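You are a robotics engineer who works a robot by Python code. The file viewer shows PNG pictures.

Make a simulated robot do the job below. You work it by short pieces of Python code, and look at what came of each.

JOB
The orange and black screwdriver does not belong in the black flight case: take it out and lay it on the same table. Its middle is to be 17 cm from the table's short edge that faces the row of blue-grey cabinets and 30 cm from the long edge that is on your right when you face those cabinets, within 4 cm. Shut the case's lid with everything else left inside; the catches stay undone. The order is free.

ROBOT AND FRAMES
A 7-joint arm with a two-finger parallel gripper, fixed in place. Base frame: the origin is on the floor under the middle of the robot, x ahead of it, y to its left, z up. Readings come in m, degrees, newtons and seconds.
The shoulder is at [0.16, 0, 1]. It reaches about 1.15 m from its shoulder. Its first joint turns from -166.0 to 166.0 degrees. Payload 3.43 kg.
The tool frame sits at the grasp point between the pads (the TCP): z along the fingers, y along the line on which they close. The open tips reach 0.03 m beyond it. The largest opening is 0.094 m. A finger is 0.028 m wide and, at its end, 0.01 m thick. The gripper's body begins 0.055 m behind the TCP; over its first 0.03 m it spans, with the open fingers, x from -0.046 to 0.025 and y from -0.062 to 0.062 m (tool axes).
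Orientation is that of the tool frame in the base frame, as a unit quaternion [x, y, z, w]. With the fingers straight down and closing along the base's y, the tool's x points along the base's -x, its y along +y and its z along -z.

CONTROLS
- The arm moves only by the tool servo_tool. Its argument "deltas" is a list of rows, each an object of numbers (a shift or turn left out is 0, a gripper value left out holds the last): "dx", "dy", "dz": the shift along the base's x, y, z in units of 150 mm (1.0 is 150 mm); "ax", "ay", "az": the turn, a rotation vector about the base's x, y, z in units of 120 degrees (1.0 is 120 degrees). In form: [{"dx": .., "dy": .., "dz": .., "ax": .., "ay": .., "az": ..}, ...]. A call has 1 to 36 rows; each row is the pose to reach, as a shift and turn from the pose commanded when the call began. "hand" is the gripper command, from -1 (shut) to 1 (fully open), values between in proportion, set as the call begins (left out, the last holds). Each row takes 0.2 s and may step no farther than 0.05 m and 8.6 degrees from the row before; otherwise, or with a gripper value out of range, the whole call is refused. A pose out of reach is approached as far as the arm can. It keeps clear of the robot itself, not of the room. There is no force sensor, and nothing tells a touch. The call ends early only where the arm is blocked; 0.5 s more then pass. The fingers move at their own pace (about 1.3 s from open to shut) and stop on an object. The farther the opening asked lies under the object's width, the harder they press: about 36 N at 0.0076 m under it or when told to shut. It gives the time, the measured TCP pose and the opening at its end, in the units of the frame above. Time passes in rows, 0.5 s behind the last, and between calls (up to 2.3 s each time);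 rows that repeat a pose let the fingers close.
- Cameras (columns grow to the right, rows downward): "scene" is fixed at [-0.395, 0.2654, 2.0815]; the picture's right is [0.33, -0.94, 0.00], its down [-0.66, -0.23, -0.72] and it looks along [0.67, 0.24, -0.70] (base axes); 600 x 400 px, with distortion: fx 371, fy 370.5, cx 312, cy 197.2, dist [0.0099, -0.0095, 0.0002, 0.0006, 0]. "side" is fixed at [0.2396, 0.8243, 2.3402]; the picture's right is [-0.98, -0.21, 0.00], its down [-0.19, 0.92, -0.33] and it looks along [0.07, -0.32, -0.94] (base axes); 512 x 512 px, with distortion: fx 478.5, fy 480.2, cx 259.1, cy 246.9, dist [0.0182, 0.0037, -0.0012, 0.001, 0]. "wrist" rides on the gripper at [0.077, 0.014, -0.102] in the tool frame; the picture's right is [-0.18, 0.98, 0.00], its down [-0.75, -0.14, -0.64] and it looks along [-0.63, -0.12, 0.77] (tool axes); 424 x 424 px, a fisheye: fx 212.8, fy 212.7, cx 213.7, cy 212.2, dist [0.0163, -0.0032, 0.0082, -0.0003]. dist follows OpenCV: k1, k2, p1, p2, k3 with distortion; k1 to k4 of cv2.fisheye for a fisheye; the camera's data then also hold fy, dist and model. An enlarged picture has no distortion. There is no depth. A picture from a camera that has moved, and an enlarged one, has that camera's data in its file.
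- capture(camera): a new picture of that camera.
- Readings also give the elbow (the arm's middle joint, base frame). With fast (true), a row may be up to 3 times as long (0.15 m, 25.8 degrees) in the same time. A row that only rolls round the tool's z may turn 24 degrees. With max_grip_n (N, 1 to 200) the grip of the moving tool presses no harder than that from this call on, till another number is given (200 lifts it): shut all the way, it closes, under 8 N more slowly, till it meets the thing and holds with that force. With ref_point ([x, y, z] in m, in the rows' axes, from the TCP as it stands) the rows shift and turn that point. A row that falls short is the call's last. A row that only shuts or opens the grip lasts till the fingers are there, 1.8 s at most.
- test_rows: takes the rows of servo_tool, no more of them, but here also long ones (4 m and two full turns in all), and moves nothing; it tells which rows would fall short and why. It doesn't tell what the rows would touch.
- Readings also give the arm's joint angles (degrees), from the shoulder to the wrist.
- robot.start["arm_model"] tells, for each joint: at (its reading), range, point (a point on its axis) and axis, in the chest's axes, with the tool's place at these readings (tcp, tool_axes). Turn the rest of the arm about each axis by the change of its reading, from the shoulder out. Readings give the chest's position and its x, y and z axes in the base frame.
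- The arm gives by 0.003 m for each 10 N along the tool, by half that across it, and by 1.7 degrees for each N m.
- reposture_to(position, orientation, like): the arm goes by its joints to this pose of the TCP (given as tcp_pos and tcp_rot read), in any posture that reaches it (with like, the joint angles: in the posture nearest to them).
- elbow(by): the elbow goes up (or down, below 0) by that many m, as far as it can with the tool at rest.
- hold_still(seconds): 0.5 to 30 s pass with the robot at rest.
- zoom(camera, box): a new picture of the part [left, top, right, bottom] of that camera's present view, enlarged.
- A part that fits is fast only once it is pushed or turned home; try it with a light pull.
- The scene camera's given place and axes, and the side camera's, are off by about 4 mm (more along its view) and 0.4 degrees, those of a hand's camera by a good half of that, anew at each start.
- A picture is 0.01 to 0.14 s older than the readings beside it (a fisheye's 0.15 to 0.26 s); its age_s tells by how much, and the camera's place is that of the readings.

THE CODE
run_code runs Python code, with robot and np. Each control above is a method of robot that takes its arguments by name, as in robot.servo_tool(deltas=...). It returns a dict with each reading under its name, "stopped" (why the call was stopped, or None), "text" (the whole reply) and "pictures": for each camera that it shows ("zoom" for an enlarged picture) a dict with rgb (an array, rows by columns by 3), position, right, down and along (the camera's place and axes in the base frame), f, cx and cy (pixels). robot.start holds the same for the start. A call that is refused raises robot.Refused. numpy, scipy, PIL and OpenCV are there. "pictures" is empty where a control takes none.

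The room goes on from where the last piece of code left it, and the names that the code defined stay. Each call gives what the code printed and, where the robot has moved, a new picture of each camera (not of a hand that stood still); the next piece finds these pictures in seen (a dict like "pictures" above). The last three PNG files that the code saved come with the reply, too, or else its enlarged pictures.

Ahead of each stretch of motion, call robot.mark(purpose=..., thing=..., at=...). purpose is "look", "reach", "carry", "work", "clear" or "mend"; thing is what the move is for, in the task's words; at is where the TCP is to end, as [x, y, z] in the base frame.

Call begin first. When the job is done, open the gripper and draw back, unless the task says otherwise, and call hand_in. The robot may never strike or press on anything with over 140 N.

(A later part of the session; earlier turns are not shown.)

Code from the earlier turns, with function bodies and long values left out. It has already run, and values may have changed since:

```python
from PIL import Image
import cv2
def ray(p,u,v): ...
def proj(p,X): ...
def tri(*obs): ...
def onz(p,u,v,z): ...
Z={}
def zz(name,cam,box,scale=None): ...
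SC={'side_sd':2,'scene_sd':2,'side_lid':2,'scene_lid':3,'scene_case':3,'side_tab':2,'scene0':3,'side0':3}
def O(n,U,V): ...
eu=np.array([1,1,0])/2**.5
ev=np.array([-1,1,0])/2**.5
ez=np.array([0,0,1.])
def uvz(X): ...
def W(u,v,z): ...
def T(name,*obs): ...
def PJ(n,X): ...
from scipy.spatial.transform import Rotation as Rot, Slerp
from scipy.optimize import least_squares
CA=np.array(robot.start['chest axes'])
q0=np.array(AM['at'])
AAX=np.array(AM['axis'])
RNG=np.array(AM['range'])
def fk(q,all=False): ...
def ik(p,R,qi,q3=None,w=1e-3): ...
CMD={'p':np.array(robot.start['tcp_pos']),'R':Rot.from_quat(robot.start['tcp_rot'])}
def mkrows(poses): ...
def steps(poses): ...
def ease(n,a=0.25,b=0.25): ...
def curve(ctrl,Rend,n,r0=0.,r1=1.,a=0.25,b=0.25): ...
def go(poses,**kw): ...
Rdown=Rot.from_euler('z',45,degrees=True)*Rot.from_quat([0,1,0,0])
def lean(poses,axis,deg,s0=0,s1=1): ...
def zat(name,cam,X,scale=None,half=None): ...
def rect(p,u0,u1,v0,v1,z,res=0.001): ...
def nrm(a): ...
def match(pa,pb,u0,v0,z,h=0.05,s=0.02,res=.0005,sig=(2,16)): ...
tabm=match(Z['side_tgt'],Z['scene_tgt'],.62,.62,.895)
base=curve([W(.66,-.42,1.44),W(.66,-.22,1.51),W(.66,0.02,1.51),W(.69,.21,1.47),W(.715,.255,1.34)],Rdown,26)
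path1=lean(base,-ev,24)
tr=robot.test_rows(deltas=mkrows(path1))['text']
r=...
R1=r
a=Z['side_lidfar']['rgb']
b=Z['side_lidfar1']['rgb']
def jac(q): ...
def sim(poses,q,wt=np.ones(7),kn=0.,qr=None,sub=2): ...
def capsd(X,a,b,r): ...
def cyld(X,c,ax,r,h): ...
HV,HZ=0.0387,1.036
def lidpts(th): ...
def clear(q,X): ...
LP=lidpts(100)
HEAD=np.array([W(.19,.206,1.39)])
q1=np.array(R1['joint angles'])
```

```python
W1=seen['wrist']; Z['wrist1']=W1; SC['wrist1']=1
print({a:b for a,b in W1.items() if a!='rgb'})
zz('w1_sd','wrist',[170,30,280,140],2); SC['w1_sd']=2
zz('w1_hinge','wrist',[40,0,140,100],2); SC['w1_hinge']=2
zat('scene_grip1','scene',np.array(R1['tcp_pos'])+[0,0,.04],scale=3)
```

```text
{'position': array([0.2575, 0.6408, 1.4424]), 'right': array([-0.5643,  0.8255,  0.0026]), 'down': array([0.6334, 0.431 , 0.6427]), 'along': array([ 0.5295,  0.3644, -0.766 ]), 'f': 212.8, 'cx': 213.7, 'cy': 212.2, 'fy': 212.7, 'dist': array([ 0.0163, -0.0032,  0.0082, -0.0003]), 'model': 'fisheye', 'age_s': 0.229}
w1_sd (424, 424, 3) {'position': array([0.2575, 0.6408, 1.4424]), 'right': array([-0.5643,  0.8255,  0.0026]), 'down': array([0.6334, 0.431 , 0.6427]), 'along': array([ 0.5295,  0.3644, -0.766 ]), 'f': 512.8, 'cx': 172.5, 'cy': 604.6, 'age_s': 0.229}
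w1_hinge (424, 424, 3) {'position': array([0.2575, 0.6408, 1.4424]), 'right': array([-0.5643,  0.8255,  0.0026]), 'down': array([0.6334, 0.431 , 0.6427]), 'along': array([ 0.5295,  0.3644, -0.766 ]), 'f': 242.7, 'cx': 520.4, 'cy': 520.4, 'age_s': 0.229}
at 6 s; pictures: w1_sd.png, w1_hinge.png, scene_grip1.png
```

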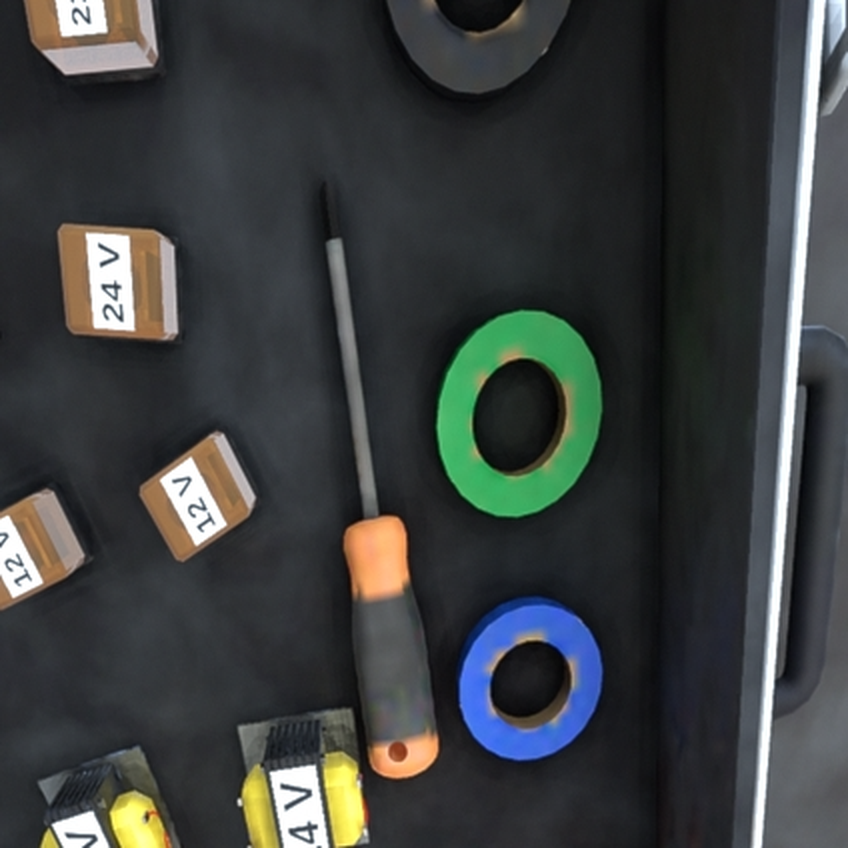

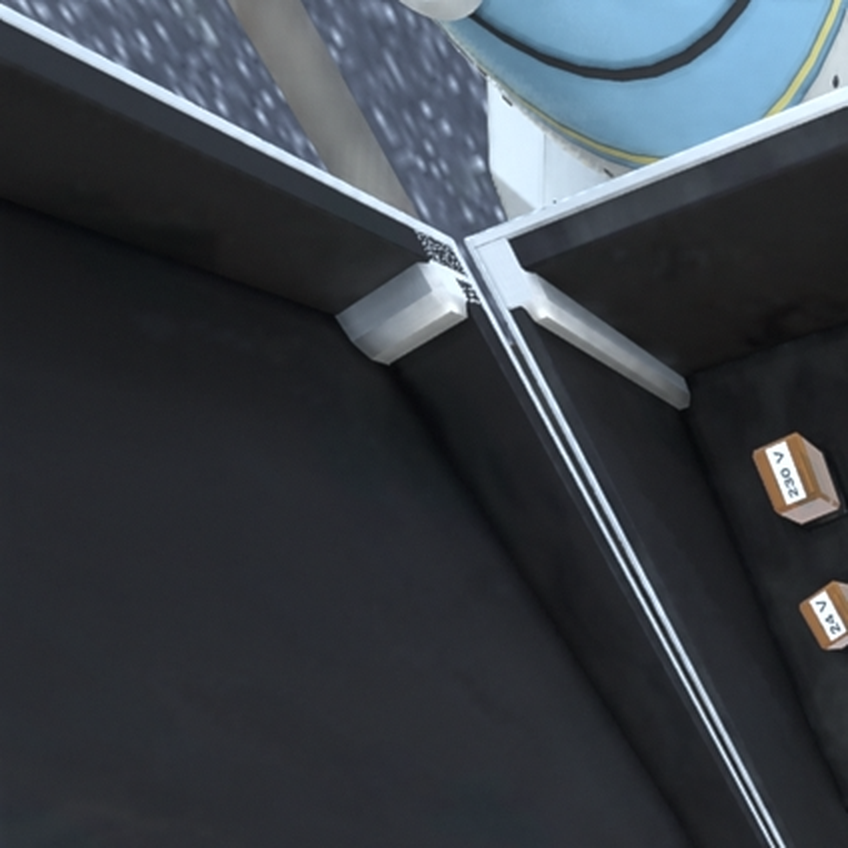

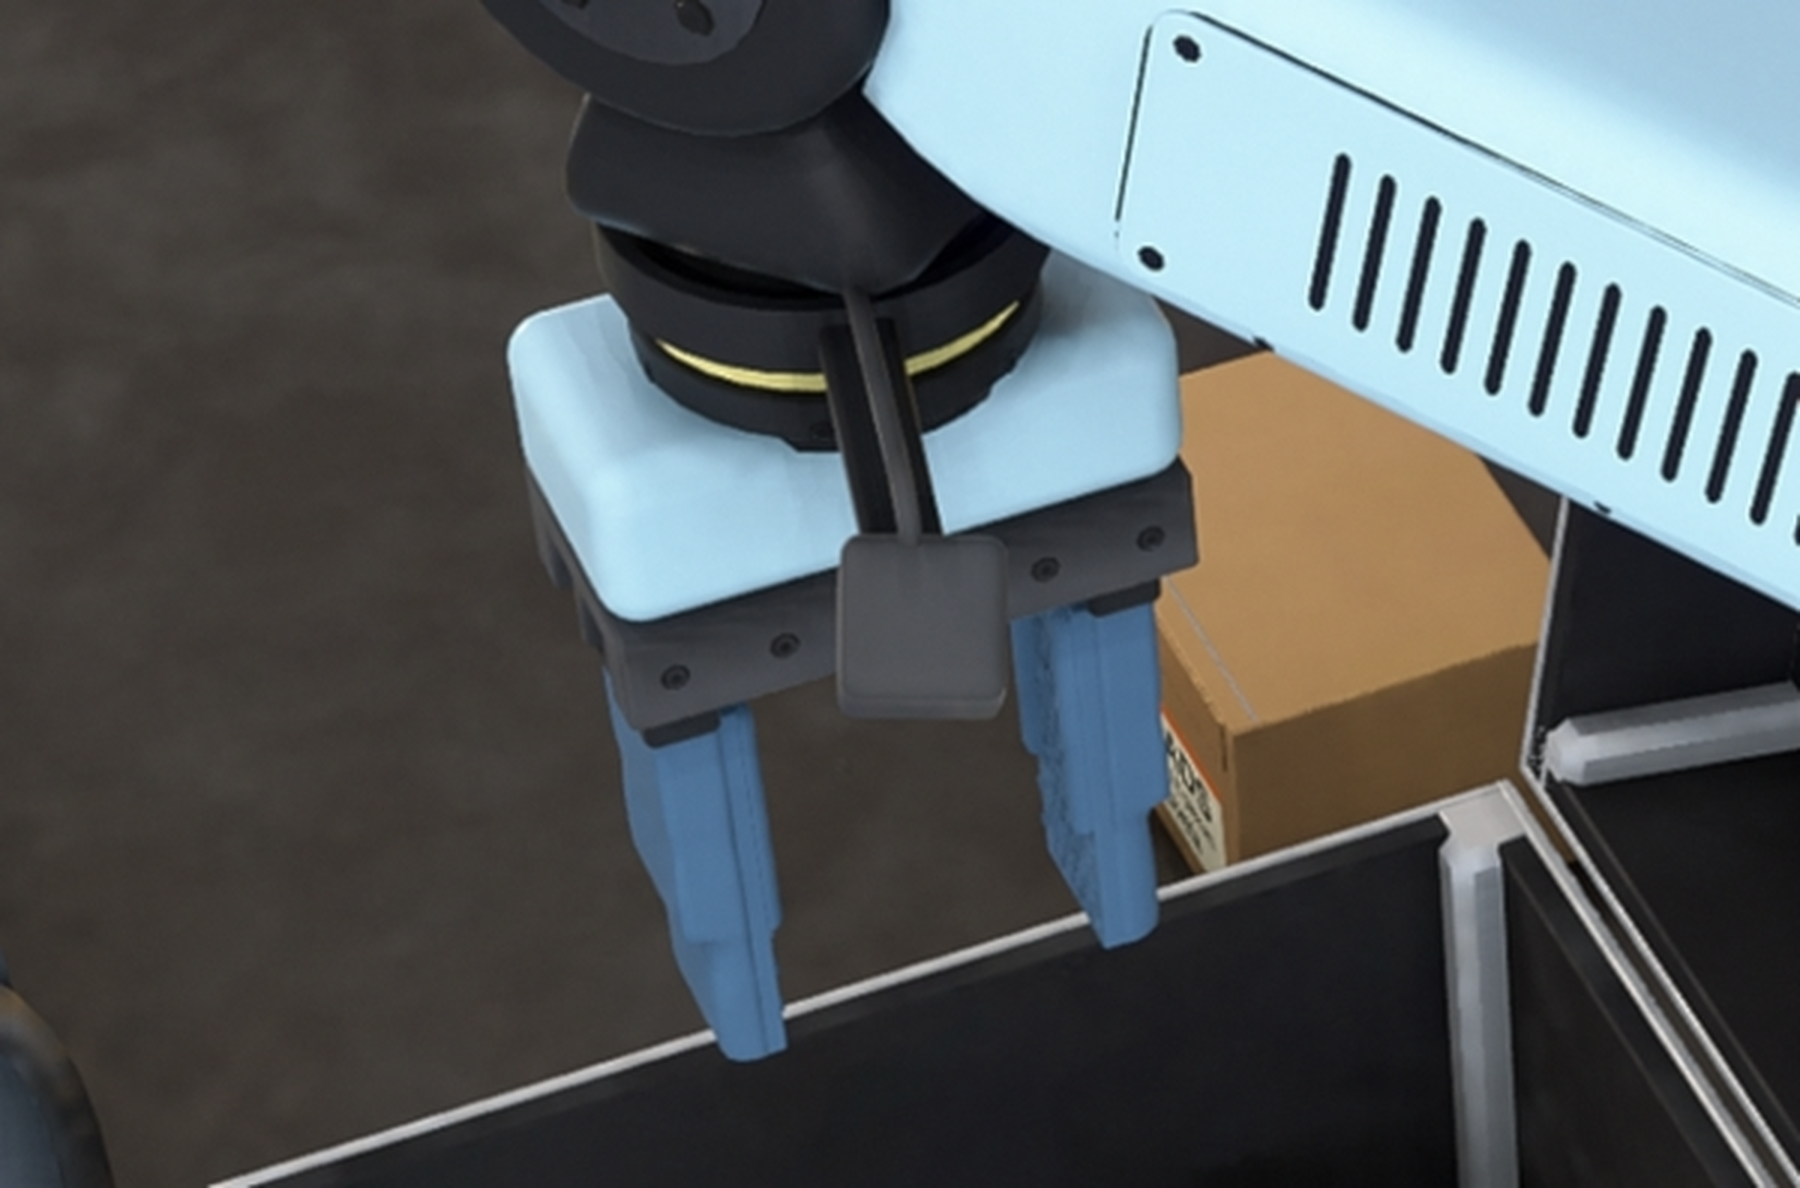

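```python
import copy
def curve_from(p0,R0,ctrl,Rend,n,**kw):
    sv=dict(CMD); CMD['p']=np.array(p0); CMD['R']=R0
    try: return curve(ctrl,Rend,n,**kw)
    finally: CMD.update(sv)
def lidframe(th):
    th=np.radians(th); return np.cos(th)*ev+np.sin(th)*ez, -np.sin(th)*ev+np.cos(th)*ez
def RM(x,y,z): return Rot.from_matrix(np.array([x,y,z]).T)
def poseA(th,a,back=0.):
    rr,nn=lidframe(th); a=np.radians(a); z=-np.cos(a)*rr+np.sin(a)*eu; y=-nn; x=np.cross(y,z)
    corner=W(.715,HV,HZ)+.368*rr+.047*nn
    return corner-.014*x-(.03+back)*z,RM(x,y,z)
def poseB(th,sgn,back=0.,out=0.):
    rr,nn=lidframe(th); z=-nn; x=sgn*rr; y=np.cross(z,x)
    return W(.727,HV,HZ)+(.368+.014+out)*rr+(.047+.012+back)*nn,RM(x,y,z)
def rep(name,Q,ths):
    c=[min(clear(q,lidpts(t)).items(),key=lambda kv:kv[1]) for q,t in zip(Q,ths)]
    i=int(np.argmin([x[1] for x in c])); m=np.minimum(Q-RNG[:,0],RNG[:,1]-Q).min(0)
    print(name,'lid',c[i],i,'head',min(min(clear(q,HEAD).values()) for q in Q),'end',np.round(Q[-1]),'margins',np.round(m))
for q3 in (-10,0):
    print('=====',q3)
    pg=W(.727,.272,1.10); qg,e=ik(pg,Rdown.as_matrix(),q1,q3=q3)
    Q=np.linspace(q1,qg,15); print([min(clear(q,LP).values()) for q in Q]); print('path dev',np.array([uvz(fk(q)[0]) for q in Q[::3]]))
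    s1=curve_from(pg,Rdown,[W(.727,.272,.94)],Rdown,6); Q=sim(s1,qg); rep('down',Q,[100]*99)
    s2=curve_from(*s1[-1],[W(.727,.272,1.12),W(.70,.36,1.16),W(.63,.59,1.14),W(.624,.605,.93)],Rdown,20); Q=sim(s2,Q[-1]); rep('carry',Q,[100]*99); qp=Q[-1]
    for nm,fn in [('A40',lambda t,b=0:poseA(t,40,b)),('A50',lambda t,b=0:poseA(t,50,b))]:
        pe,Re=fn(100,.04)
        s3=curve_from(*s2[-1],[W(.624,.605,1.15),W(.62,.35,1.42),W(.62,.05,1.54),W(.64,-.09,1.53),pe],Re,26,r0=.1); Q=sim(s3,qp); rep(nm+' app',Q,[100]*99)
        ths=np.linspace(100,0,21); Q=sim([fn(t) for t in ths],Q[-1]); rep(nm+' arc',Q,ths)
    for sgn in (1,-1):
        pe,Re=poseB(100,sgn,0,.04)
        s3=curve_from(*s2[-1],[W(.624,.605,1.15),W(.62,.35,1.42),W(.65,.05,1.54),W(.70,-.09,1.53),pe],Re,26,r0=.1); Q=sim(s3,qp); rep('B%d app'%sgn,Q,[100]*99)
        ths=np.linspace(100,0,21); Q=sim([poseB(t,sgn) for t in ths],Q[-1]); rep('B arc',Q,ths)
```

```text
===== -10
[0.008, 0.012, 0.017, 0.021, 0.026, 0.031, 0.035, 0.038, 0.042, 0.046, 0.051, 0.055, 0.059, 0.063, 0.068]
path dev [[0.7142 0.2559 1.3412]
 [0.7193 0.2781 1.2843]
 [0.7225 0.2897 1.2286]
 [0.7246 0.291  1.1761]
 [0.7262 0.2826 1.1285]]
down lid ('elbow', 0.062) 4 head 0.144 end [-83.  38.  -9.  88.   7.  55.  27.] margins [ 80.  80. 137.  59. 157.  45. 144.]
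carry lid ('elbow', 0.062) 0 head 0.092 end [-102.   58.   -7.   49.    6.   73.   52.] margins [ 62.  60. 137.  43. 157.  29. 120.]
A40 app lid ('wrist', 0.105) 25 head 0.056 end [-83.  -5. -34.  86.   3.  58.   7.] margins [ 62.  60. 113.  41. 156.  27. 120.]
A40 arc lid ('fore', 0.038) 20 head 0.013 end [-114.   57.  -25.   62.  -65.   94.   25.] margins [ 50.  61. 112.  59.  99.  21. 142.]
A50 app lid ('wrist', 0.083) 25 head 0.053 end [-91. -12. -35.  95. -10.  44.  17.] margins [ 62.  60. 112.  41. 149.  28. 120.]
A50 arc lid ('fore', 0.037) 20 head -0.004 end [-115.   52.  -22.   72.  -73.   86.   31.] margins [ 49.  66. 108.  52.  91.  29. 135.]
B1 app lid ('elbow', 0.062) 11 head 0.103 end [-35.  19.  -9.  84.  99. 110.  80.] margins [ 62.  60. 138.  40.  65.   4.  87.]
B arc lid ('wrist', 0.058) 0 head 0.11 end [-94.  44. -17.  57.  12.  81. 125.] margins [ 70.  74. 130.  55.  66.   5.  47.]
B-1 app lid ('fore0', 0.063) 25 head 0.06 end [-45.  20. -23.  84. 103. 114. -99.] margins [ 62.  60. 124.  42.  61.   1.  73.]
B arc lid ('fore0', 0.051) 0 head 0.085 end [-100.   46.  -31.   57.   22.   82.  -60.] margins [ 64.  72. 116.  55.  62.   1.  68.]
===== 0
[0.008, 0.011, 0.014, 0.017, 0.02, 0.023, 0.026, 0.029, 0.031, 0.034, 0.036, 0.039, 0.041, 0.044, 0.047]
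path dev [[0.7142 0.2559 1.3412]
 [0.7206 0.2746 1.2878]
 [0.7247 0.2849 1.2341]
 [0.7269 0.2867 1.1816]
 [0.7275 0.2805 1.1315]]
down lid ('elbow', 0.037) 5 head 0.172 end [-77.  38.  -0.  88.   0.  54.  32.] margins [ 87.  80. 147.  59. 164.  45. 140.]
carry lid ('elbow', 0.038) 0 head 0.112 end [-99.  58.   2.  49.  -2.  73.  55.] margins [ 65.  60. 145.  43. 162.  29. 117.]
A40 app lid ('wrist', 0.105) 25 head 0.08 end [-72.  -5. -24.  86.   5.  58.   5.] margins [ 65.  60. 123.  41. 154.  27. 117.]
A40 arc lid ('fore', 0.034) 20 head 0.033 end [-109.   56.  -15.   62.  -72.   98.   27.] margins [ 55.  62. 122.  59.  92.  17. 140.]
A50 app lid ('wrist', 0.083) 25 head 0.077 end [-80. -11. -27.  95.  -5.  44.  13.] margins [ 65.  60. 120.  41. 149.  28. 117.]
A50 arc lid ('fore', 0.033) 20 head 0.026 end [-109.   51.  -12.   72.  -79.   91.   32.] margins [ 55.  67. 118.  52.  85.  24. 134.]
B1 app lid ('elbow', 0.047) 11 head 0.12 end [-27.  18.   2.  84.  96. 108.  80.] margins [ 65.  60. 135.  40.  68.   7.  87.]
B arc lid ('wrist', 0.058) 0 head 0.13 end [-89.  43.  -7.  57.   5.  80. 128.] margins [ 75.  75. 140.  55.  69.   7.  44.]
B-1 app lid ('wrist', 0.07) 25 head 0.084 end [-37.  19. -11.  84. 100. 111. -99.] margins [ 65.  60. 135.  42.  64.   4.  73.]
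B arc lid ('wrist', 0.058) 0 head 0.106 end [-95.  44. -19.  57.  13.  81. -56.] margins [ 69.  74. 128.  55.  66.   4.  67.]
at 6 s; pictures: none, as the robot has not moved
```

```python
T('hole3',('side_sd',247,604),('scene_sd',553,277),('w1_sd',398,751))
T('blacktip3',('side_sd',729,309),('scene_sd',694,626),('w1_sd',335,239))
T('root3',('side_sd',503,456),('scene_sd',622,463),('w1_sd',371,517))
pg=W(.727,.272,1.07); qg,e=ik(pg,Rdown.as_matrix(),q1,q3=-8); print(qg,e)
r=robot.reposture_to(position=[float(x) for x in pg],orientation=[float(x) for x in Rdown.as_quat()],like=[float(x) for x in qg])
CMD['p']=pg; CMD['R']=Rdown; R2=r; print(r['text']); print(uvz(r['tcp_pos']),uvz(r['elbow']),clear(np.array(r['joint angles']),LP))
```

```text
hole3 [0.3632 0.7446 0.9369] uvz [0.7833 0.2697 0.9369] [0.0031, 0.0029, 0.0018]
blacktip3 [0.2352 0.6231 0.9182] uvz [0.6069 0.2743 0.9182] [0.0041, 0.0031, 0.0031]
root3 [0.2969 0.6832 0.918 ] uvz [0.693  0.2731 0.918 ] [0.003, 0.003, 0.0017]
[-82.3719  31.8803  -8.      80.3242   4.5445  68.1111  28.8734] 2.0866245712579574e-10
t: 8.1
tcp_pos: [0.3218, 0.7067, 1.0702]
tcp_rot: [-0.383, 0.924, 0.001, 0.0]
gripper_width: 0.0548
joint angles: [-80.4, 31.8, -5.1, 80.1, 3.1, 68.1, 29.9]
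elbow: [0.2155, 0.2934, 1.4005]
chest position: [0.1615, 0.0007, 0.9979]
chest axes: [[1.0, 0.0, -0.0004], [0.0, 1.0, -0.0001], [0.0004, 0.0001, 1.0]]
[0.7273 0.2722 1.0702] [0.3598 0.0551 1.4005] {'upper': 0.109, 'upper2': 0.073, 'elbow': 0.056, 'fore0': 0.069, 'fore': 0.103, 'wrist': 0.203}
at 8 s; pictures: scene, wrist, side
```

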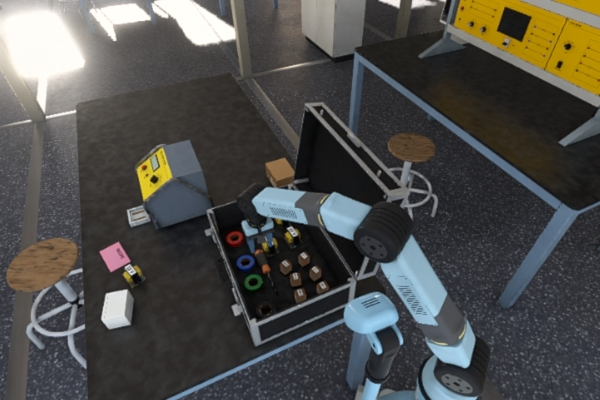

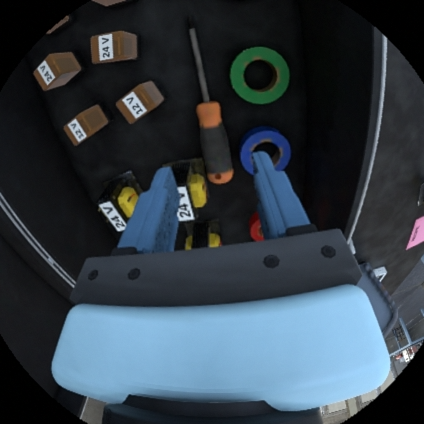

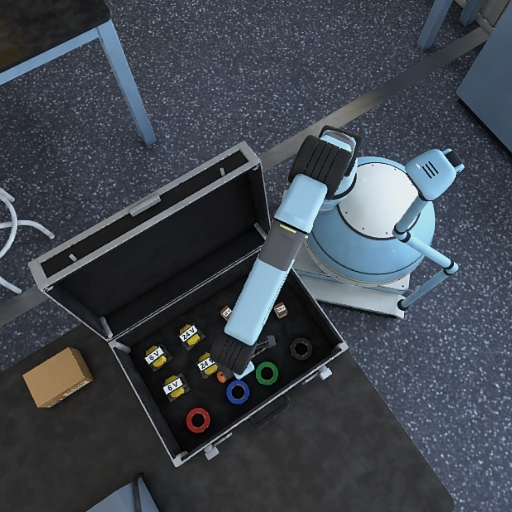

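```python
Z['wrist2']=seen['wrist']; SC['wrist2']=1
zz('w2_sd','wrist',[140,70,300,230],3); SC['w2_sd']=3
zz('w2_up','wrist',[80,10,240,170],3); SC['w2_up']=3
zat('scene_grip2','scene',np.array(R2['tcp_pos'])+[0,0,-.04],scale=3)
```

```text
w2_sd (424, 424, 3) {'position': array([0.2562, 0.6609, 1.1716]), 'right': array([-0.5661,  0.8243,  0.0024]), 'down': array([0.6338, 0.4334, 0.6406]), 'along': array([ 0.5271,  0.3641, -0.7679]), 'f': 454.8, 'cx': 193.2, 'cy': 381.7, 'age_s': 0.219}
w2_up (424, 424, 3) {'position': array([0.2562, 0.6609, 1.1716]), 'right': array([-0.5661,  0.8243,  0.0024]), 'down': array([0.6338, 0.4334, 0.6406]), 'along': array([ 0.5271,  0.3641, -0.7679]), 'f': 289.3, 'cx': 345.5, 'cy': 482.2, 'age_s': 0.219}
at 8 s; pictures: w2_sd.png, w2_up.png, scene_grip2.png
```

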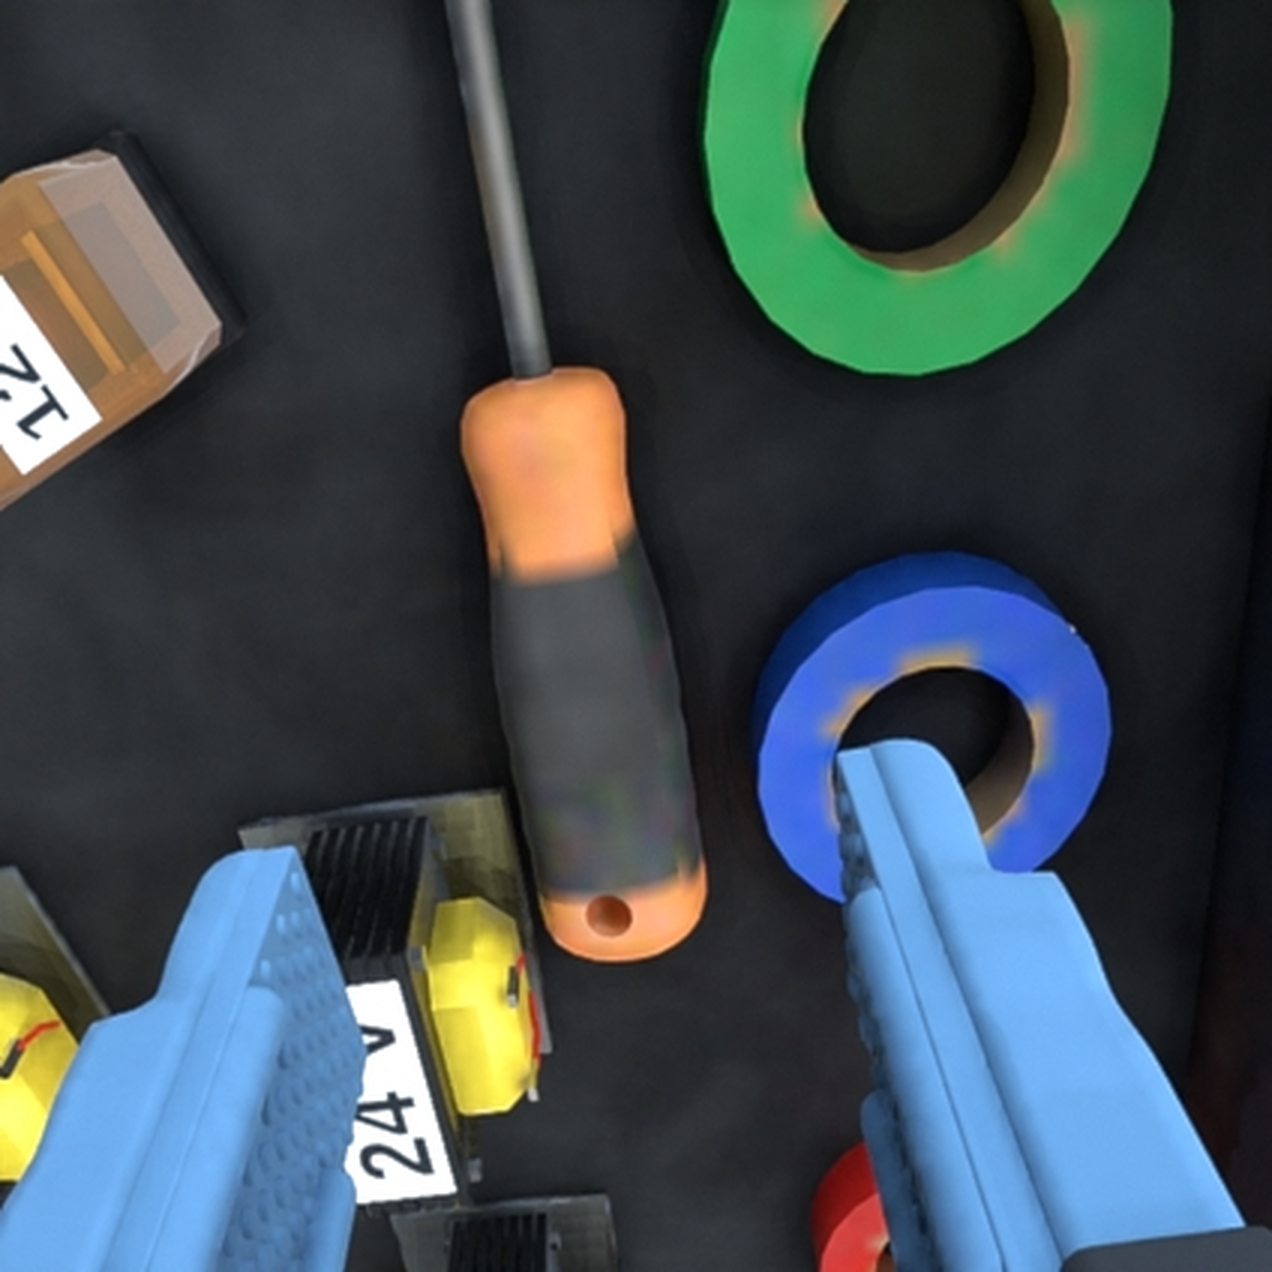

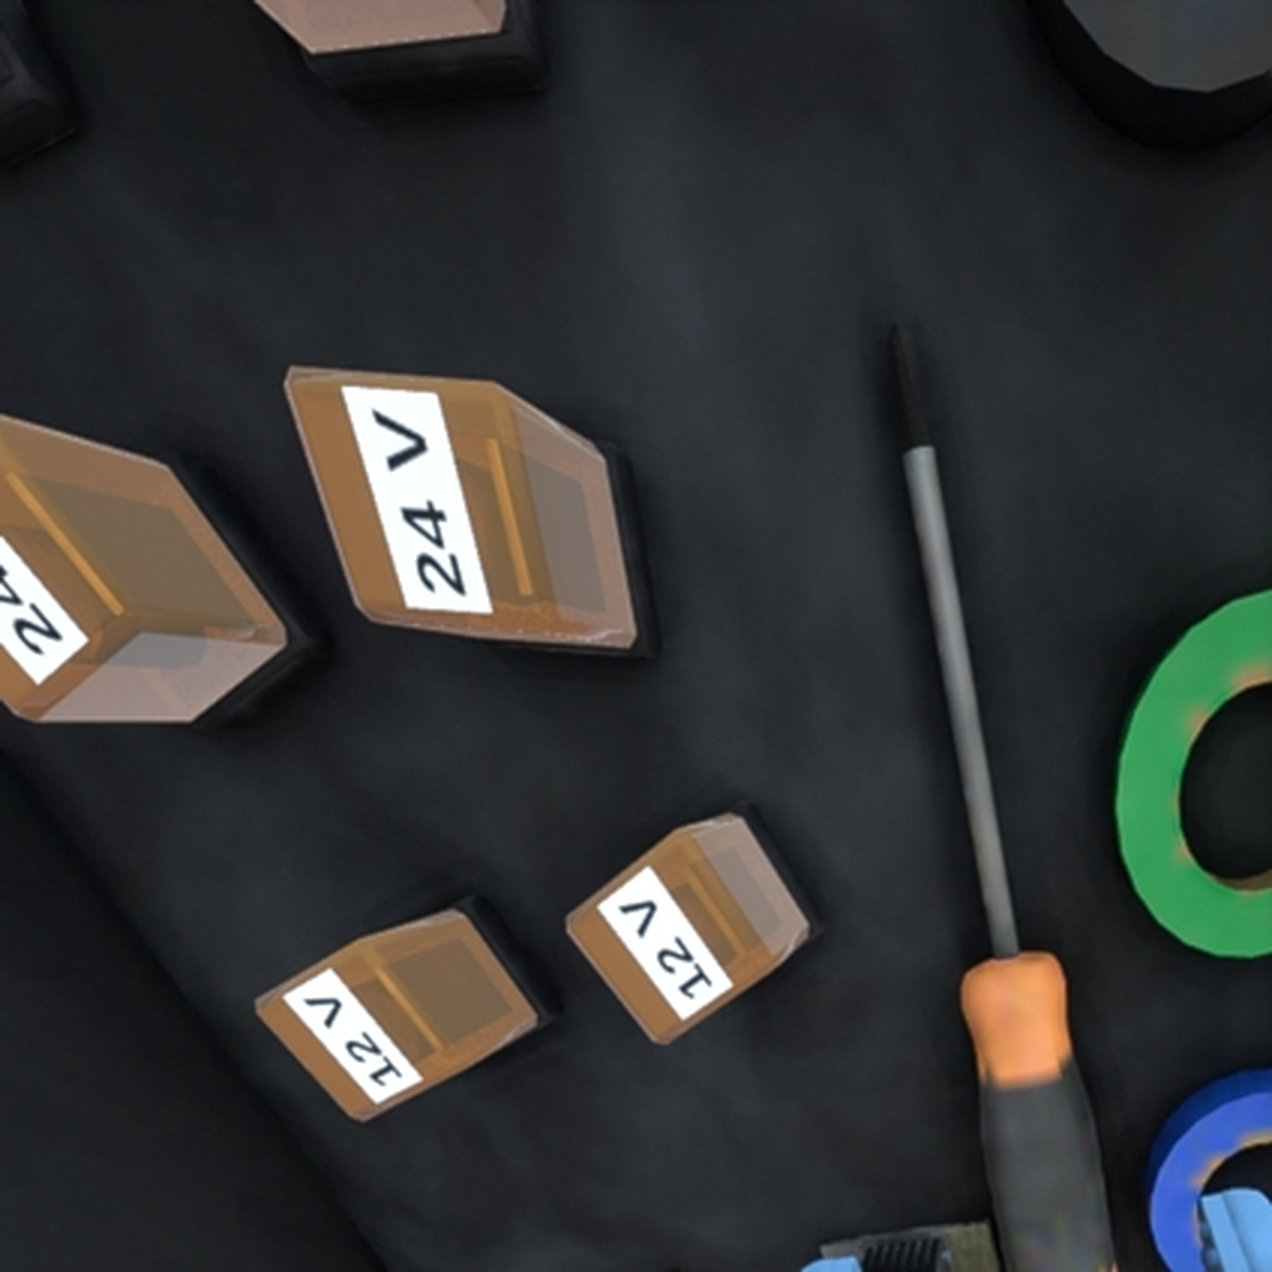

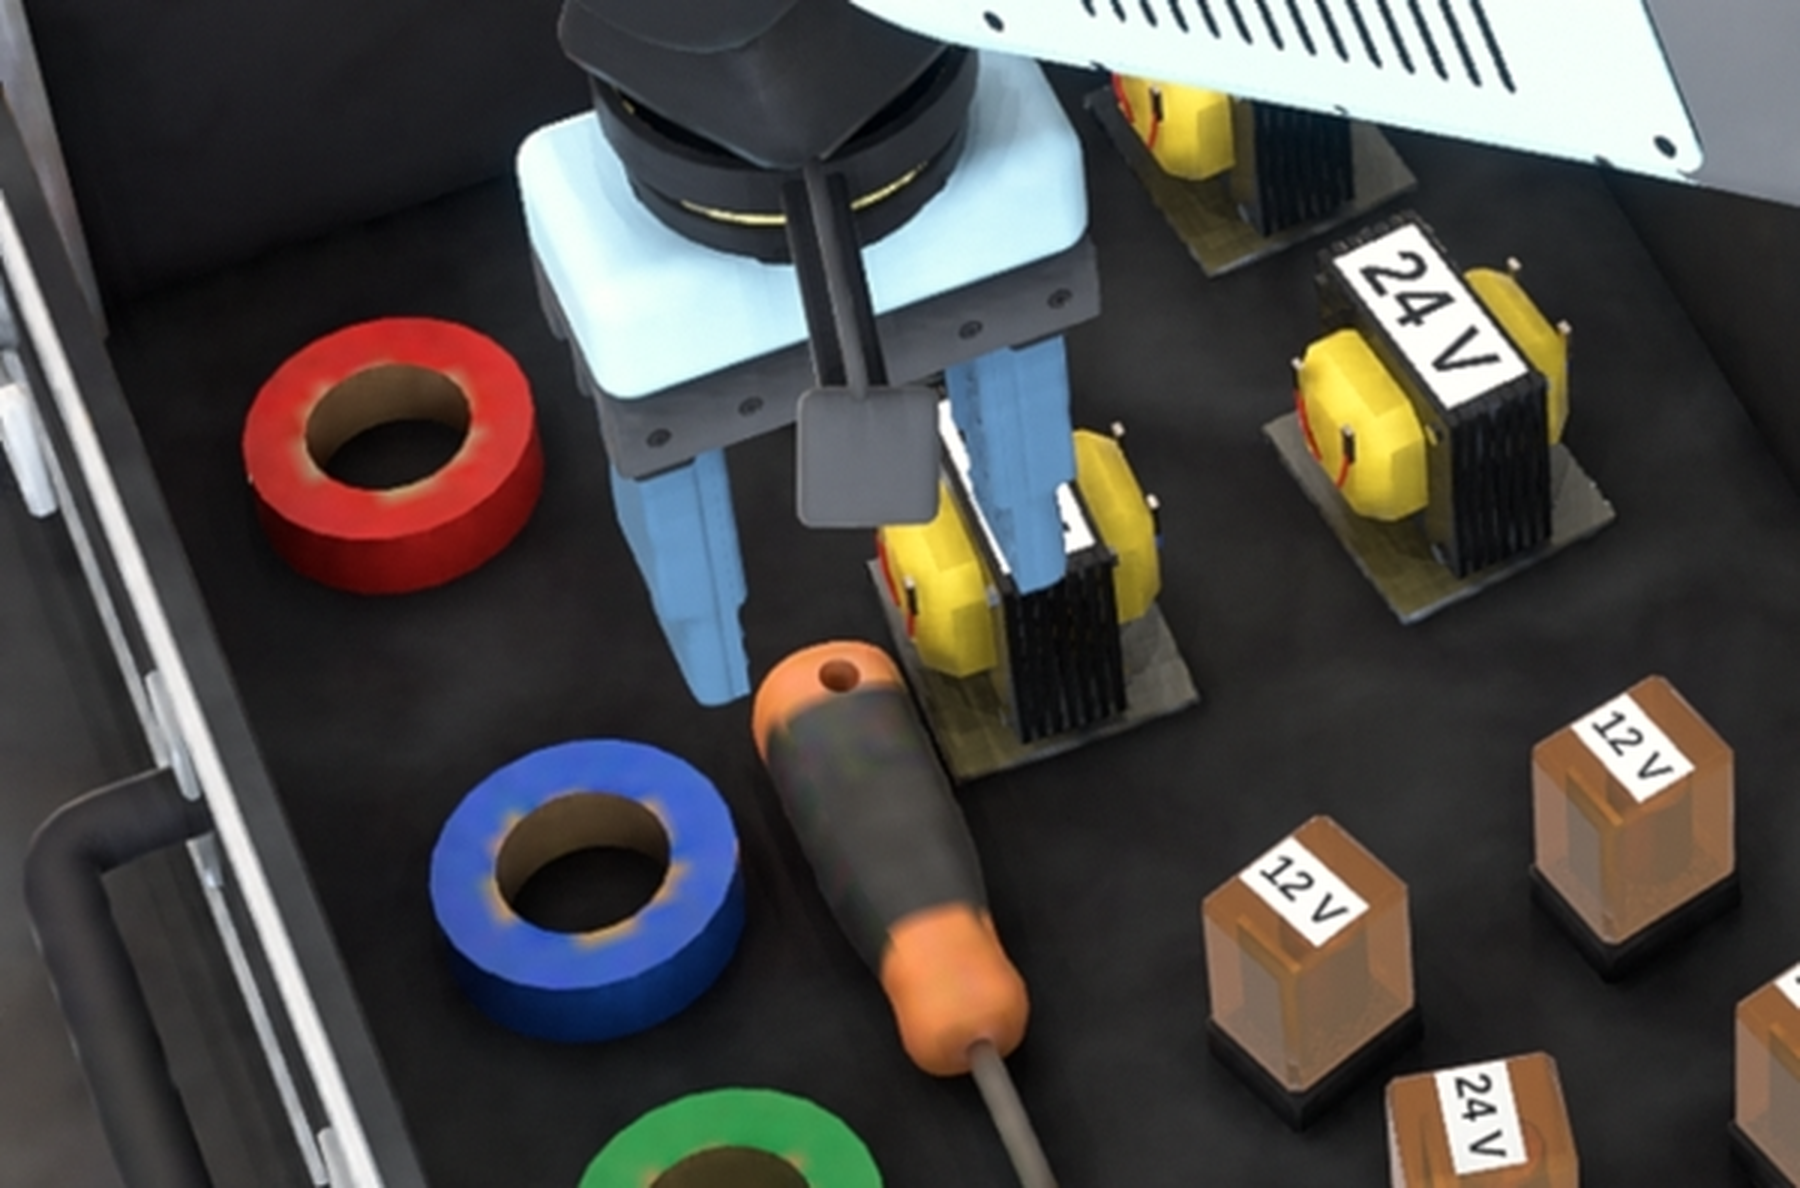

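```python
zat('side_grip2','side',np.array(R2['tcp_pos'])+[0,0,.04])
zz('w2_scr','wrist',[60,130,364,330],3); SC['w2_scr']=3
```

```text
w2_scr (424, 424, 3) {'position': array([0.2562, 0.6609, 1.1716]), 'right': array([-0.5661,  0.8243,  0.0024]), 'down': array([0.6338, 0.4334, 0.6406]), 'along': array([ 0.5271,  0.3641, -0.7679]), 'f': 217.0, 'cx': 215.3, 'cy': 182.9, 'age_s': 0.219}
at 8 s; pictures: side_grip2.png, w2_scr.png
```

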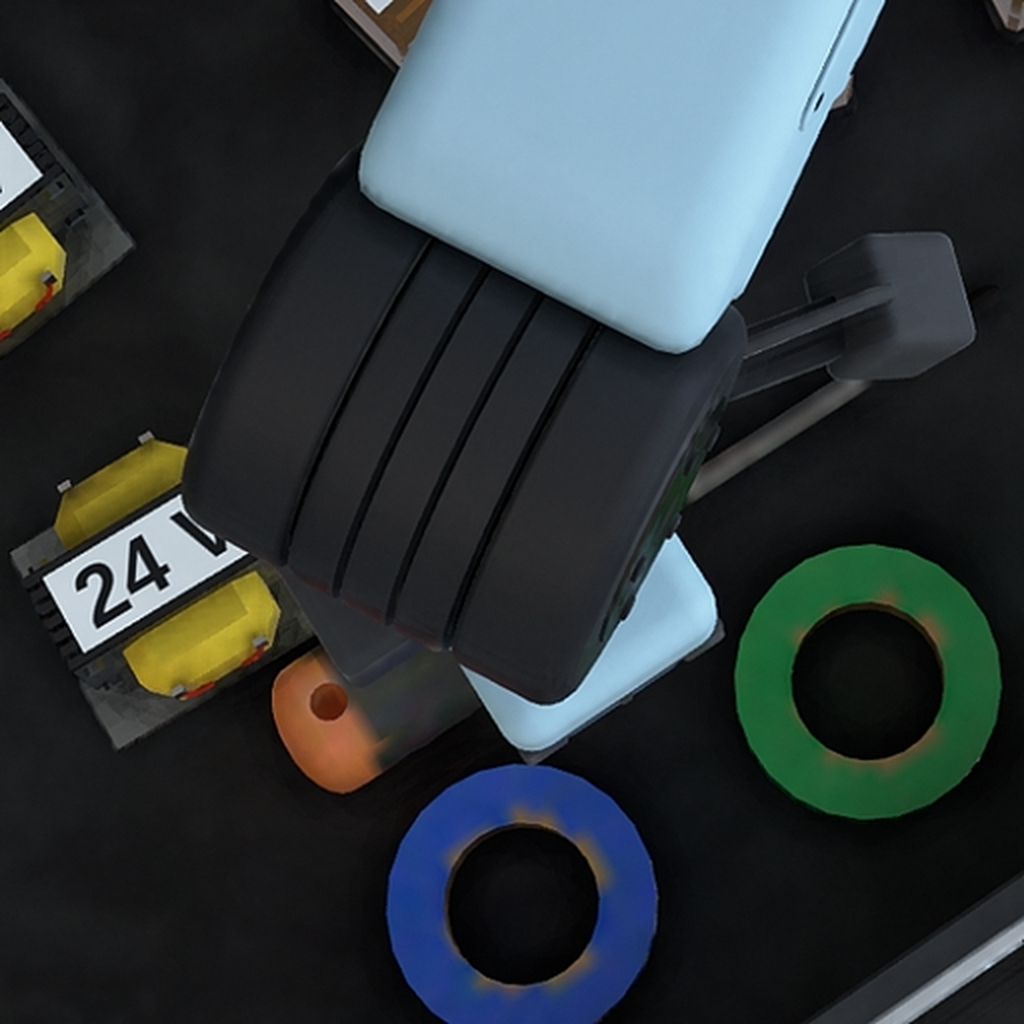

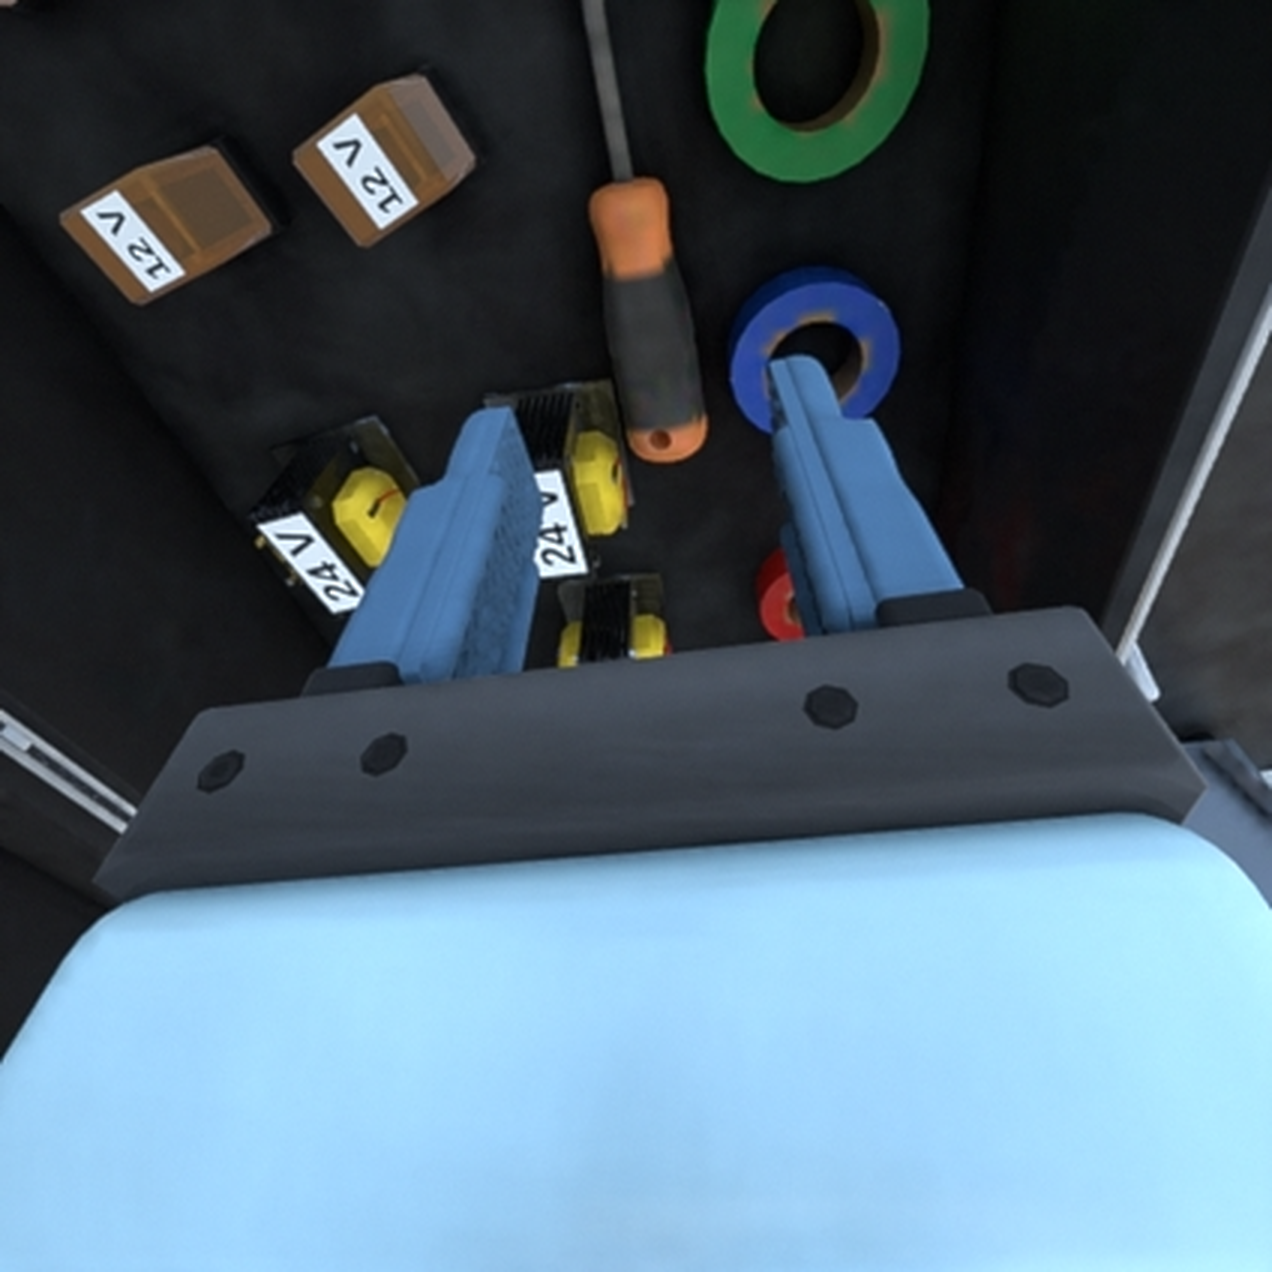

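```python
STOPS={0:robot.start,1:R1,2:R2}
STOP_OF={'side_grip':0,'scene_grip':0,'scene_grip1':1,'w1_sd':1,'w1_hinge':1,'scene_grip2':2,'side_grip2':2,'w2_sd':2,'w2_up':2,'w2_scr':2}
TOBS=[('side_grip','+a',596,614),('side_grip','+b',622,544),('side_grip','-b',685,376),('side_grip','-f',792,557),('scene_grip','+a',722,771),('scene_grip','-b',1058,833),
('scene_grip1','+a',675,677),('scene_grip1','+b',785,644),('scene_grip1','-b',1045,568),('scene_grip1','-a',1151,537),('scene_grip1','+f',787,1048),('scene_grip1','-f',1103,947),
('scene_grip2','+a',659,437),('scene_grip2','+b',750,405),('scene_grip2','-b',971,329),('scene_grip2','-a',1059,298),('scene_grip2','+f',749,694),('scene_grip2','-f',1019,593),
('w2_scr','-a',221,770),('w2_scr','-b',384,753),('w2_scr','+b',831,707),('w2_scr','+a',1038,685),('w2_sd','+f',837,754),('w2_sd','-f',296,847)]
WOBS={'hole':[('side_sd',247,604),('scene_sd',553,277),('w1_sd',398,751),('w2_sd',609,916),('scene_grip2',838,676),('side_grip2',328,701)],
'blacktip':[('side_sd',729,309),('scene_sd',694,626),('w1_sd',335,239),('w2_up',920,449)],
'tip':[('side_sd',770,283),('scene_sd',708,660),('w1_sd',324,182),('w2_up',897,324)],
'r12TR':[('side_sd',447,176),('w2_up',598,907),('w1_sd',159,479),('scene_grip2',1368,906)],
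'r12BR':[('side_sd',482,205),('w2_up',651,867),('w1_sd',192,457),('scene_grip2',1321,946)],
'r12BL':[('side_sd',434,266),('w2_up',734,987),('w1_sd',227,525),('scene_grip2',1240,876)],
'r12TL':[('side_sd',399,237),('w2_up',682,1020),('w1_sd',194,547),('scene_grip2',1285,837)],
'r24TR':[('side_sd',627,43),('w2_up',342,387),('w1_sd',85,232),('scene_grip2',1527,1164)],
'r24BR':[('side_sd',642,85),('w2_up',437,393),('w1_sd',129,234),('scene_grip2',1458,1174)],
'r24BL':[('side_sd',568,110),('w2_up',492,613),('w1_sd',135,331),('scene_grip2',1436,1070)],
'r24TL':[('side_sd',555,67),('w2_up',406,607),('w1_sd',92,329),('scene_grip2',1503,1062)],
'basecorner':[('side_hinge',523,487),('scene_hinge',834,650),('w1_hinge',465,238)],
'lidcorner':[('side_hinge',513,473),('scene_hinge',853,635)],
'trA':[('side_sd',179,382),('scene_grip2',1199,698),('w2_sd',239,830),('w1_sd',238,725)],
'trB':[('w2_sd',503,790),('w1_sd',353,708),('scene_grip2',959,779),('side_sd',262,530)],
'tabTNI':[('side_tabz',646,385),('scene_tabz',967,778)],'tabBNI':[('side_tabz',671,429),('scene_tabz',953,851)],
'tabBFI':[('side_tabz',340,622),('scene_tabz',757,645)],'tabTFI':[('side_tabz',312,571),('scene_tabz',778,578)],
'panel1':[('side_grip',779,165),('scene_grip',1004,405)],'panel2':[('side_grip',714,7),('scene_grip',1075,191)],
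'frontnear':[('side_fnear',651,314),('scene_fnear',692,418)],
'catch':[('side_fnear',453,622),('scene_fnear',497,288)],
'pegfar':[('side_lidfar',692,342),('scene_tabz',307,184)],
'lidTIF':[('side_lid',76,641),('scene_tabz',5,63)],'lidTOF':[('side_lidfar',176,430),('scene_tabz',324,40)],
'lidTIN':[('side_lid',913,156),('scene_lid',1131,627)],'lidTON':[('side_elb',305,262),('scene_lid',1254,603)],
'hingefar':[('side_lid',334,838),('scene_lid',560,553)],'frontfar':[('side0',528,1400),('scene_case',380,250)],
'table':[('side_tgt',*((np.array(tabm[3][1:])+.5)*2-.5)),('scene_tgt',*((np.array(tabm[4][1:])+.5)*2-.5))]}
def kind(n): return 'wrist' if n[0]=='w' else ('side' if n.startswith('side') else 'scene')
BA={}
def unpack(x):
    ns=len(STOPS); return {'scene':x[0:6],'side':x[6:12],'wrist':x[12:18],'tool':x[18:24],'stop':dict(zip(STOPS,x[24:24+6*ns].reshape(-1,6))),'pts':x[24+6*ns:].reshape(-1,3)}
def toolpose(s,b=None):
    p=np.array(STOPS[s]['tcp_pos']); R=Rot.from_quat(STOPS[s]['tcp_rot'])
    if b is not None and s in b['stop']: d=b['stop'][s]; p=p+d[:3]; R=Rot.from_rotvec(d[3:])*R
    return p,R
def cam(n,b=None):
    b=b or BA['b']; p=dict(Z[n]); k=kind(n); d=b[k]
    if k!='wrist':
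        R=Rot.from_rotvec(d[3:]); p['position']=p['position']+d[:3]
    else:
        s=STOP_OF[n]; p0,R0=toolpose(s); p1,R1_=toolpose(s,b)
        p['position']=p1+R1_.apply(R0.inv().apply(p['position']-p0)+d[:3]); R=R1_*Rot.from_rotvec(d[3:])*R0.inv()
    M=R.as_matrix()
    for a in ('right','down','along'): p[a]=M@p[a]
    return p
def toolpt(nm,s,b):
    xs,ya,yb,zs,xf,zf=b['tool']; sg=1 if nm[0]=='+' else -1
    l={'a':[xs,sg*ya,zs],'b':[xs,sg*yb,zs],'f':[xf,sg*STOPS[s]['gripper_width']/2,zf]}[nm[1]]
    p,R=toolpose(s,b); return p+R.apply(l)
def rres(c,n,U,V,X,sg):
    s=SC[n]; key=(n,U,V)
    if key not in RC:
        _,d=ray(Z[n],(U+.5)/s-.5,(V+.5)/s-.5); RC[key]=np.array([d@Z[n]['right'],d@Z[n]['down'],d@Z[n]['along']])
    dc=RC[key]; d=dc[0]*c['right']+dc[1]*c['down']+dc[2]*c['along']; d/=np.linalg.norm(d)
    v=X-c['position']; L=np.linalg.norm(v); sig=np.hypot(L*0.8/c['f'],sg)
    return np.cross(d,v)/sig
RC={}
def bundle():
    names=list(WOBS); X0=np.array([tri(*[O(*o) for o in WOBS[k]])[0] for k in names])
    x0=np.r_[np.zeros(18),[.024,.04,.022,-.065,.014,.03],np.zeros(6*len(STOPS)),X0.ravel()]
    used=set(o[0] for o in TOBS)|set(o[0] for k in names for o in WOBS[k])
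    def f(x):
        b=unpack(x); C={n:cam(n,b) for n in used}; r=[]
        r+=[b['scene'][:3]/.004,b['scene'][3:]/.005,b['side'][:3]/.004,b['side'][3:]/.005,b['wrist'][:3]/.002,b['wrist'][3:]/.003]
        r+=[(b['tool'][[0,4,5]]-[.0245,.0135,.03])/[.001,.001,.0006]]
        for s in STOPS: r+=[b['stop'][s][:3]/.0007,b['stop'][s][3:]/.002]
        for n,nm,U,V in TOBS: r.append(rres(C[n],n,U,V,toolpt(nm,STOP_OF[n],b),.0006 if nm[1]=='f' else .0002))
        for k,X in zip(names,b['pts']):
            for n,U,V in WOBS[k]: r.append(rres(C[n],n,U,V,X,.0003))
        return np.concatenate(r)
    s=least_squares(f,x0,x_scale=.001,loss='soft_l1',max_nfev=25); b=unpack(s.x); BA['b']=b; BA['P']=dict(zip(names,b['pts']))
    cov=np.linalg.inv(s.jac.T@s.jac); sd=unpack(np.sqrt(np.diag(cov)))
    print('cost',s.cost,len(s.fun),len(s.x)); [print(k,b[k]) for k in ('scene','side','wrist','tool')]
    for k in STOPS: print('stop',k,b['stop'][k])
    for k,X,e in zip(names,b['pts'],sd['pts']): print(k,uvz(X),e)
import time; t=time.time(); bundle(); print(time.time()-t)
```

```text
cost 26.34090814409474 384 135
scene [ 0.0004 -0.0013  0.0034 -0.0007 -0.0033 -0.0026]
side [-0.0005 -0.0029 -0.0009  0.0007 -0.0004  0.001 ]
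wrist [-0.0037  0.0002  0.0017  0.0067 -0.0004  0.    ]
tool [ 0.0242  0.0393  0.0216 -0.0636  0.0141  0.0299]
stop 0 [ 0.     -0.     -0.0002 -0.0004 -0.0001  0.0001]
stop 1 [-0.0002  0.0004 -0.0005 -0.0005 -0.0013  0.0002]
stop 2 [ 0.0001 -0.0003  0.0007  0.0001  0.0013 -0.0006]
hole [0.7828 0.2665 0.9451] [0.0012 0.001  0.0019]
blacktip [0.6087 0.2705 0.9225] [0.0011 0.001  0.0021]
tip [0.5932 0.2704 0.9199] [0.0011 0.001  0.0022]
r12TR [0.6637 0.1936 0.9681] [0.0011 0.0009 0.0019]
r12BR [0.6594 0.2066 0.9671] [0.0011 0.0009 0.0021]
r12BL [0.6821 0.2144 0.9678] [0.0011 0.0009 0.002 ]
r12TL [0.6862 0.2016 0.9693] [0.0012 0.0009 0.0022]
r24TR [0.5944 0.1891 0.9672] [0.001  0.0009 0.0018]
r24BR [0.5977 0.2028 0.9678] [0.001  0.0009 0.0018]
r24BL [0.6213 0.1972 0.9683] [0.0011 0.0009 0.0018]
r24TL [0.6177 0.1836 0.968 ] [0.0011 0.0009 0.0019]
basecorner [0.4583 0.039  1.0409] [0.001  0.0009 0.0017]
lidcorner [0.4588 0.035  1.0424] [0.001  0.0009 0.0018]
trA [0.7658 0.1931 0.9158] [0.0014 0.001  0.0023]
trB [0.7678 0.2475 0.9155] [0.0013 0.0011 0.0023]
tabTNI [ 0.6917 -0.0719  1.4064] [0.0012 0.0008 0.0015]
tabBNI [ 0.6912 -0.0698  1.3917] [0.0012 0.0007 0.0015]
tabBFI [ 0.7589 -0.0689  1.3924] [0.0012 0.0008 0.0015]
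tabTFI [ 0.7584 -0.0725  1.4064] [0.0013 0.0008 0.0016]
panel1 [ 0.5824 -0.3941  1.4729] [0.0013 0.0009 0.0015]
panel2 [ 0.5834 -0.3945  1.5128] [0.0014 0.001  0.0015]
frontnear [0.4573 0.4003 1.0381] [0.0011 0.0012 0.0024]
catch [0.5293 0.4317 1.0077] [0.0011 0.0011 0.002 ]
pegfar [ 0.9049 -0.0515  1.4121] [0.0013 0.0008 0.0016]
lidTIF [ 0.9901 -0.0273  1.3998] [0.0018 0.001  0.0018]
lidTOF [ 0.9917 -0.0992  1.3861] [0.0015 0.0009 0.0017]
lidTIN [ 0.4599 -0.0272  1.4017] [0.0014 0.0012 0.0022]
lidTON [ 0.4598 -0.0982  1.3884] [0.0011 0.0013 0.0023]
hingefar [0.989  0.0358 1.0413] [0.0023 0.0014 0.0037]
frontfar [0.9895 0.4003 1.0416] [0.0026 0.0024 0.0042]
table [0.6191 0.6176 0.9013] [0.0013 0.0014 0.0024]
30.39518690109253
at 8 s; pictures: none, as the robot has not moved
```

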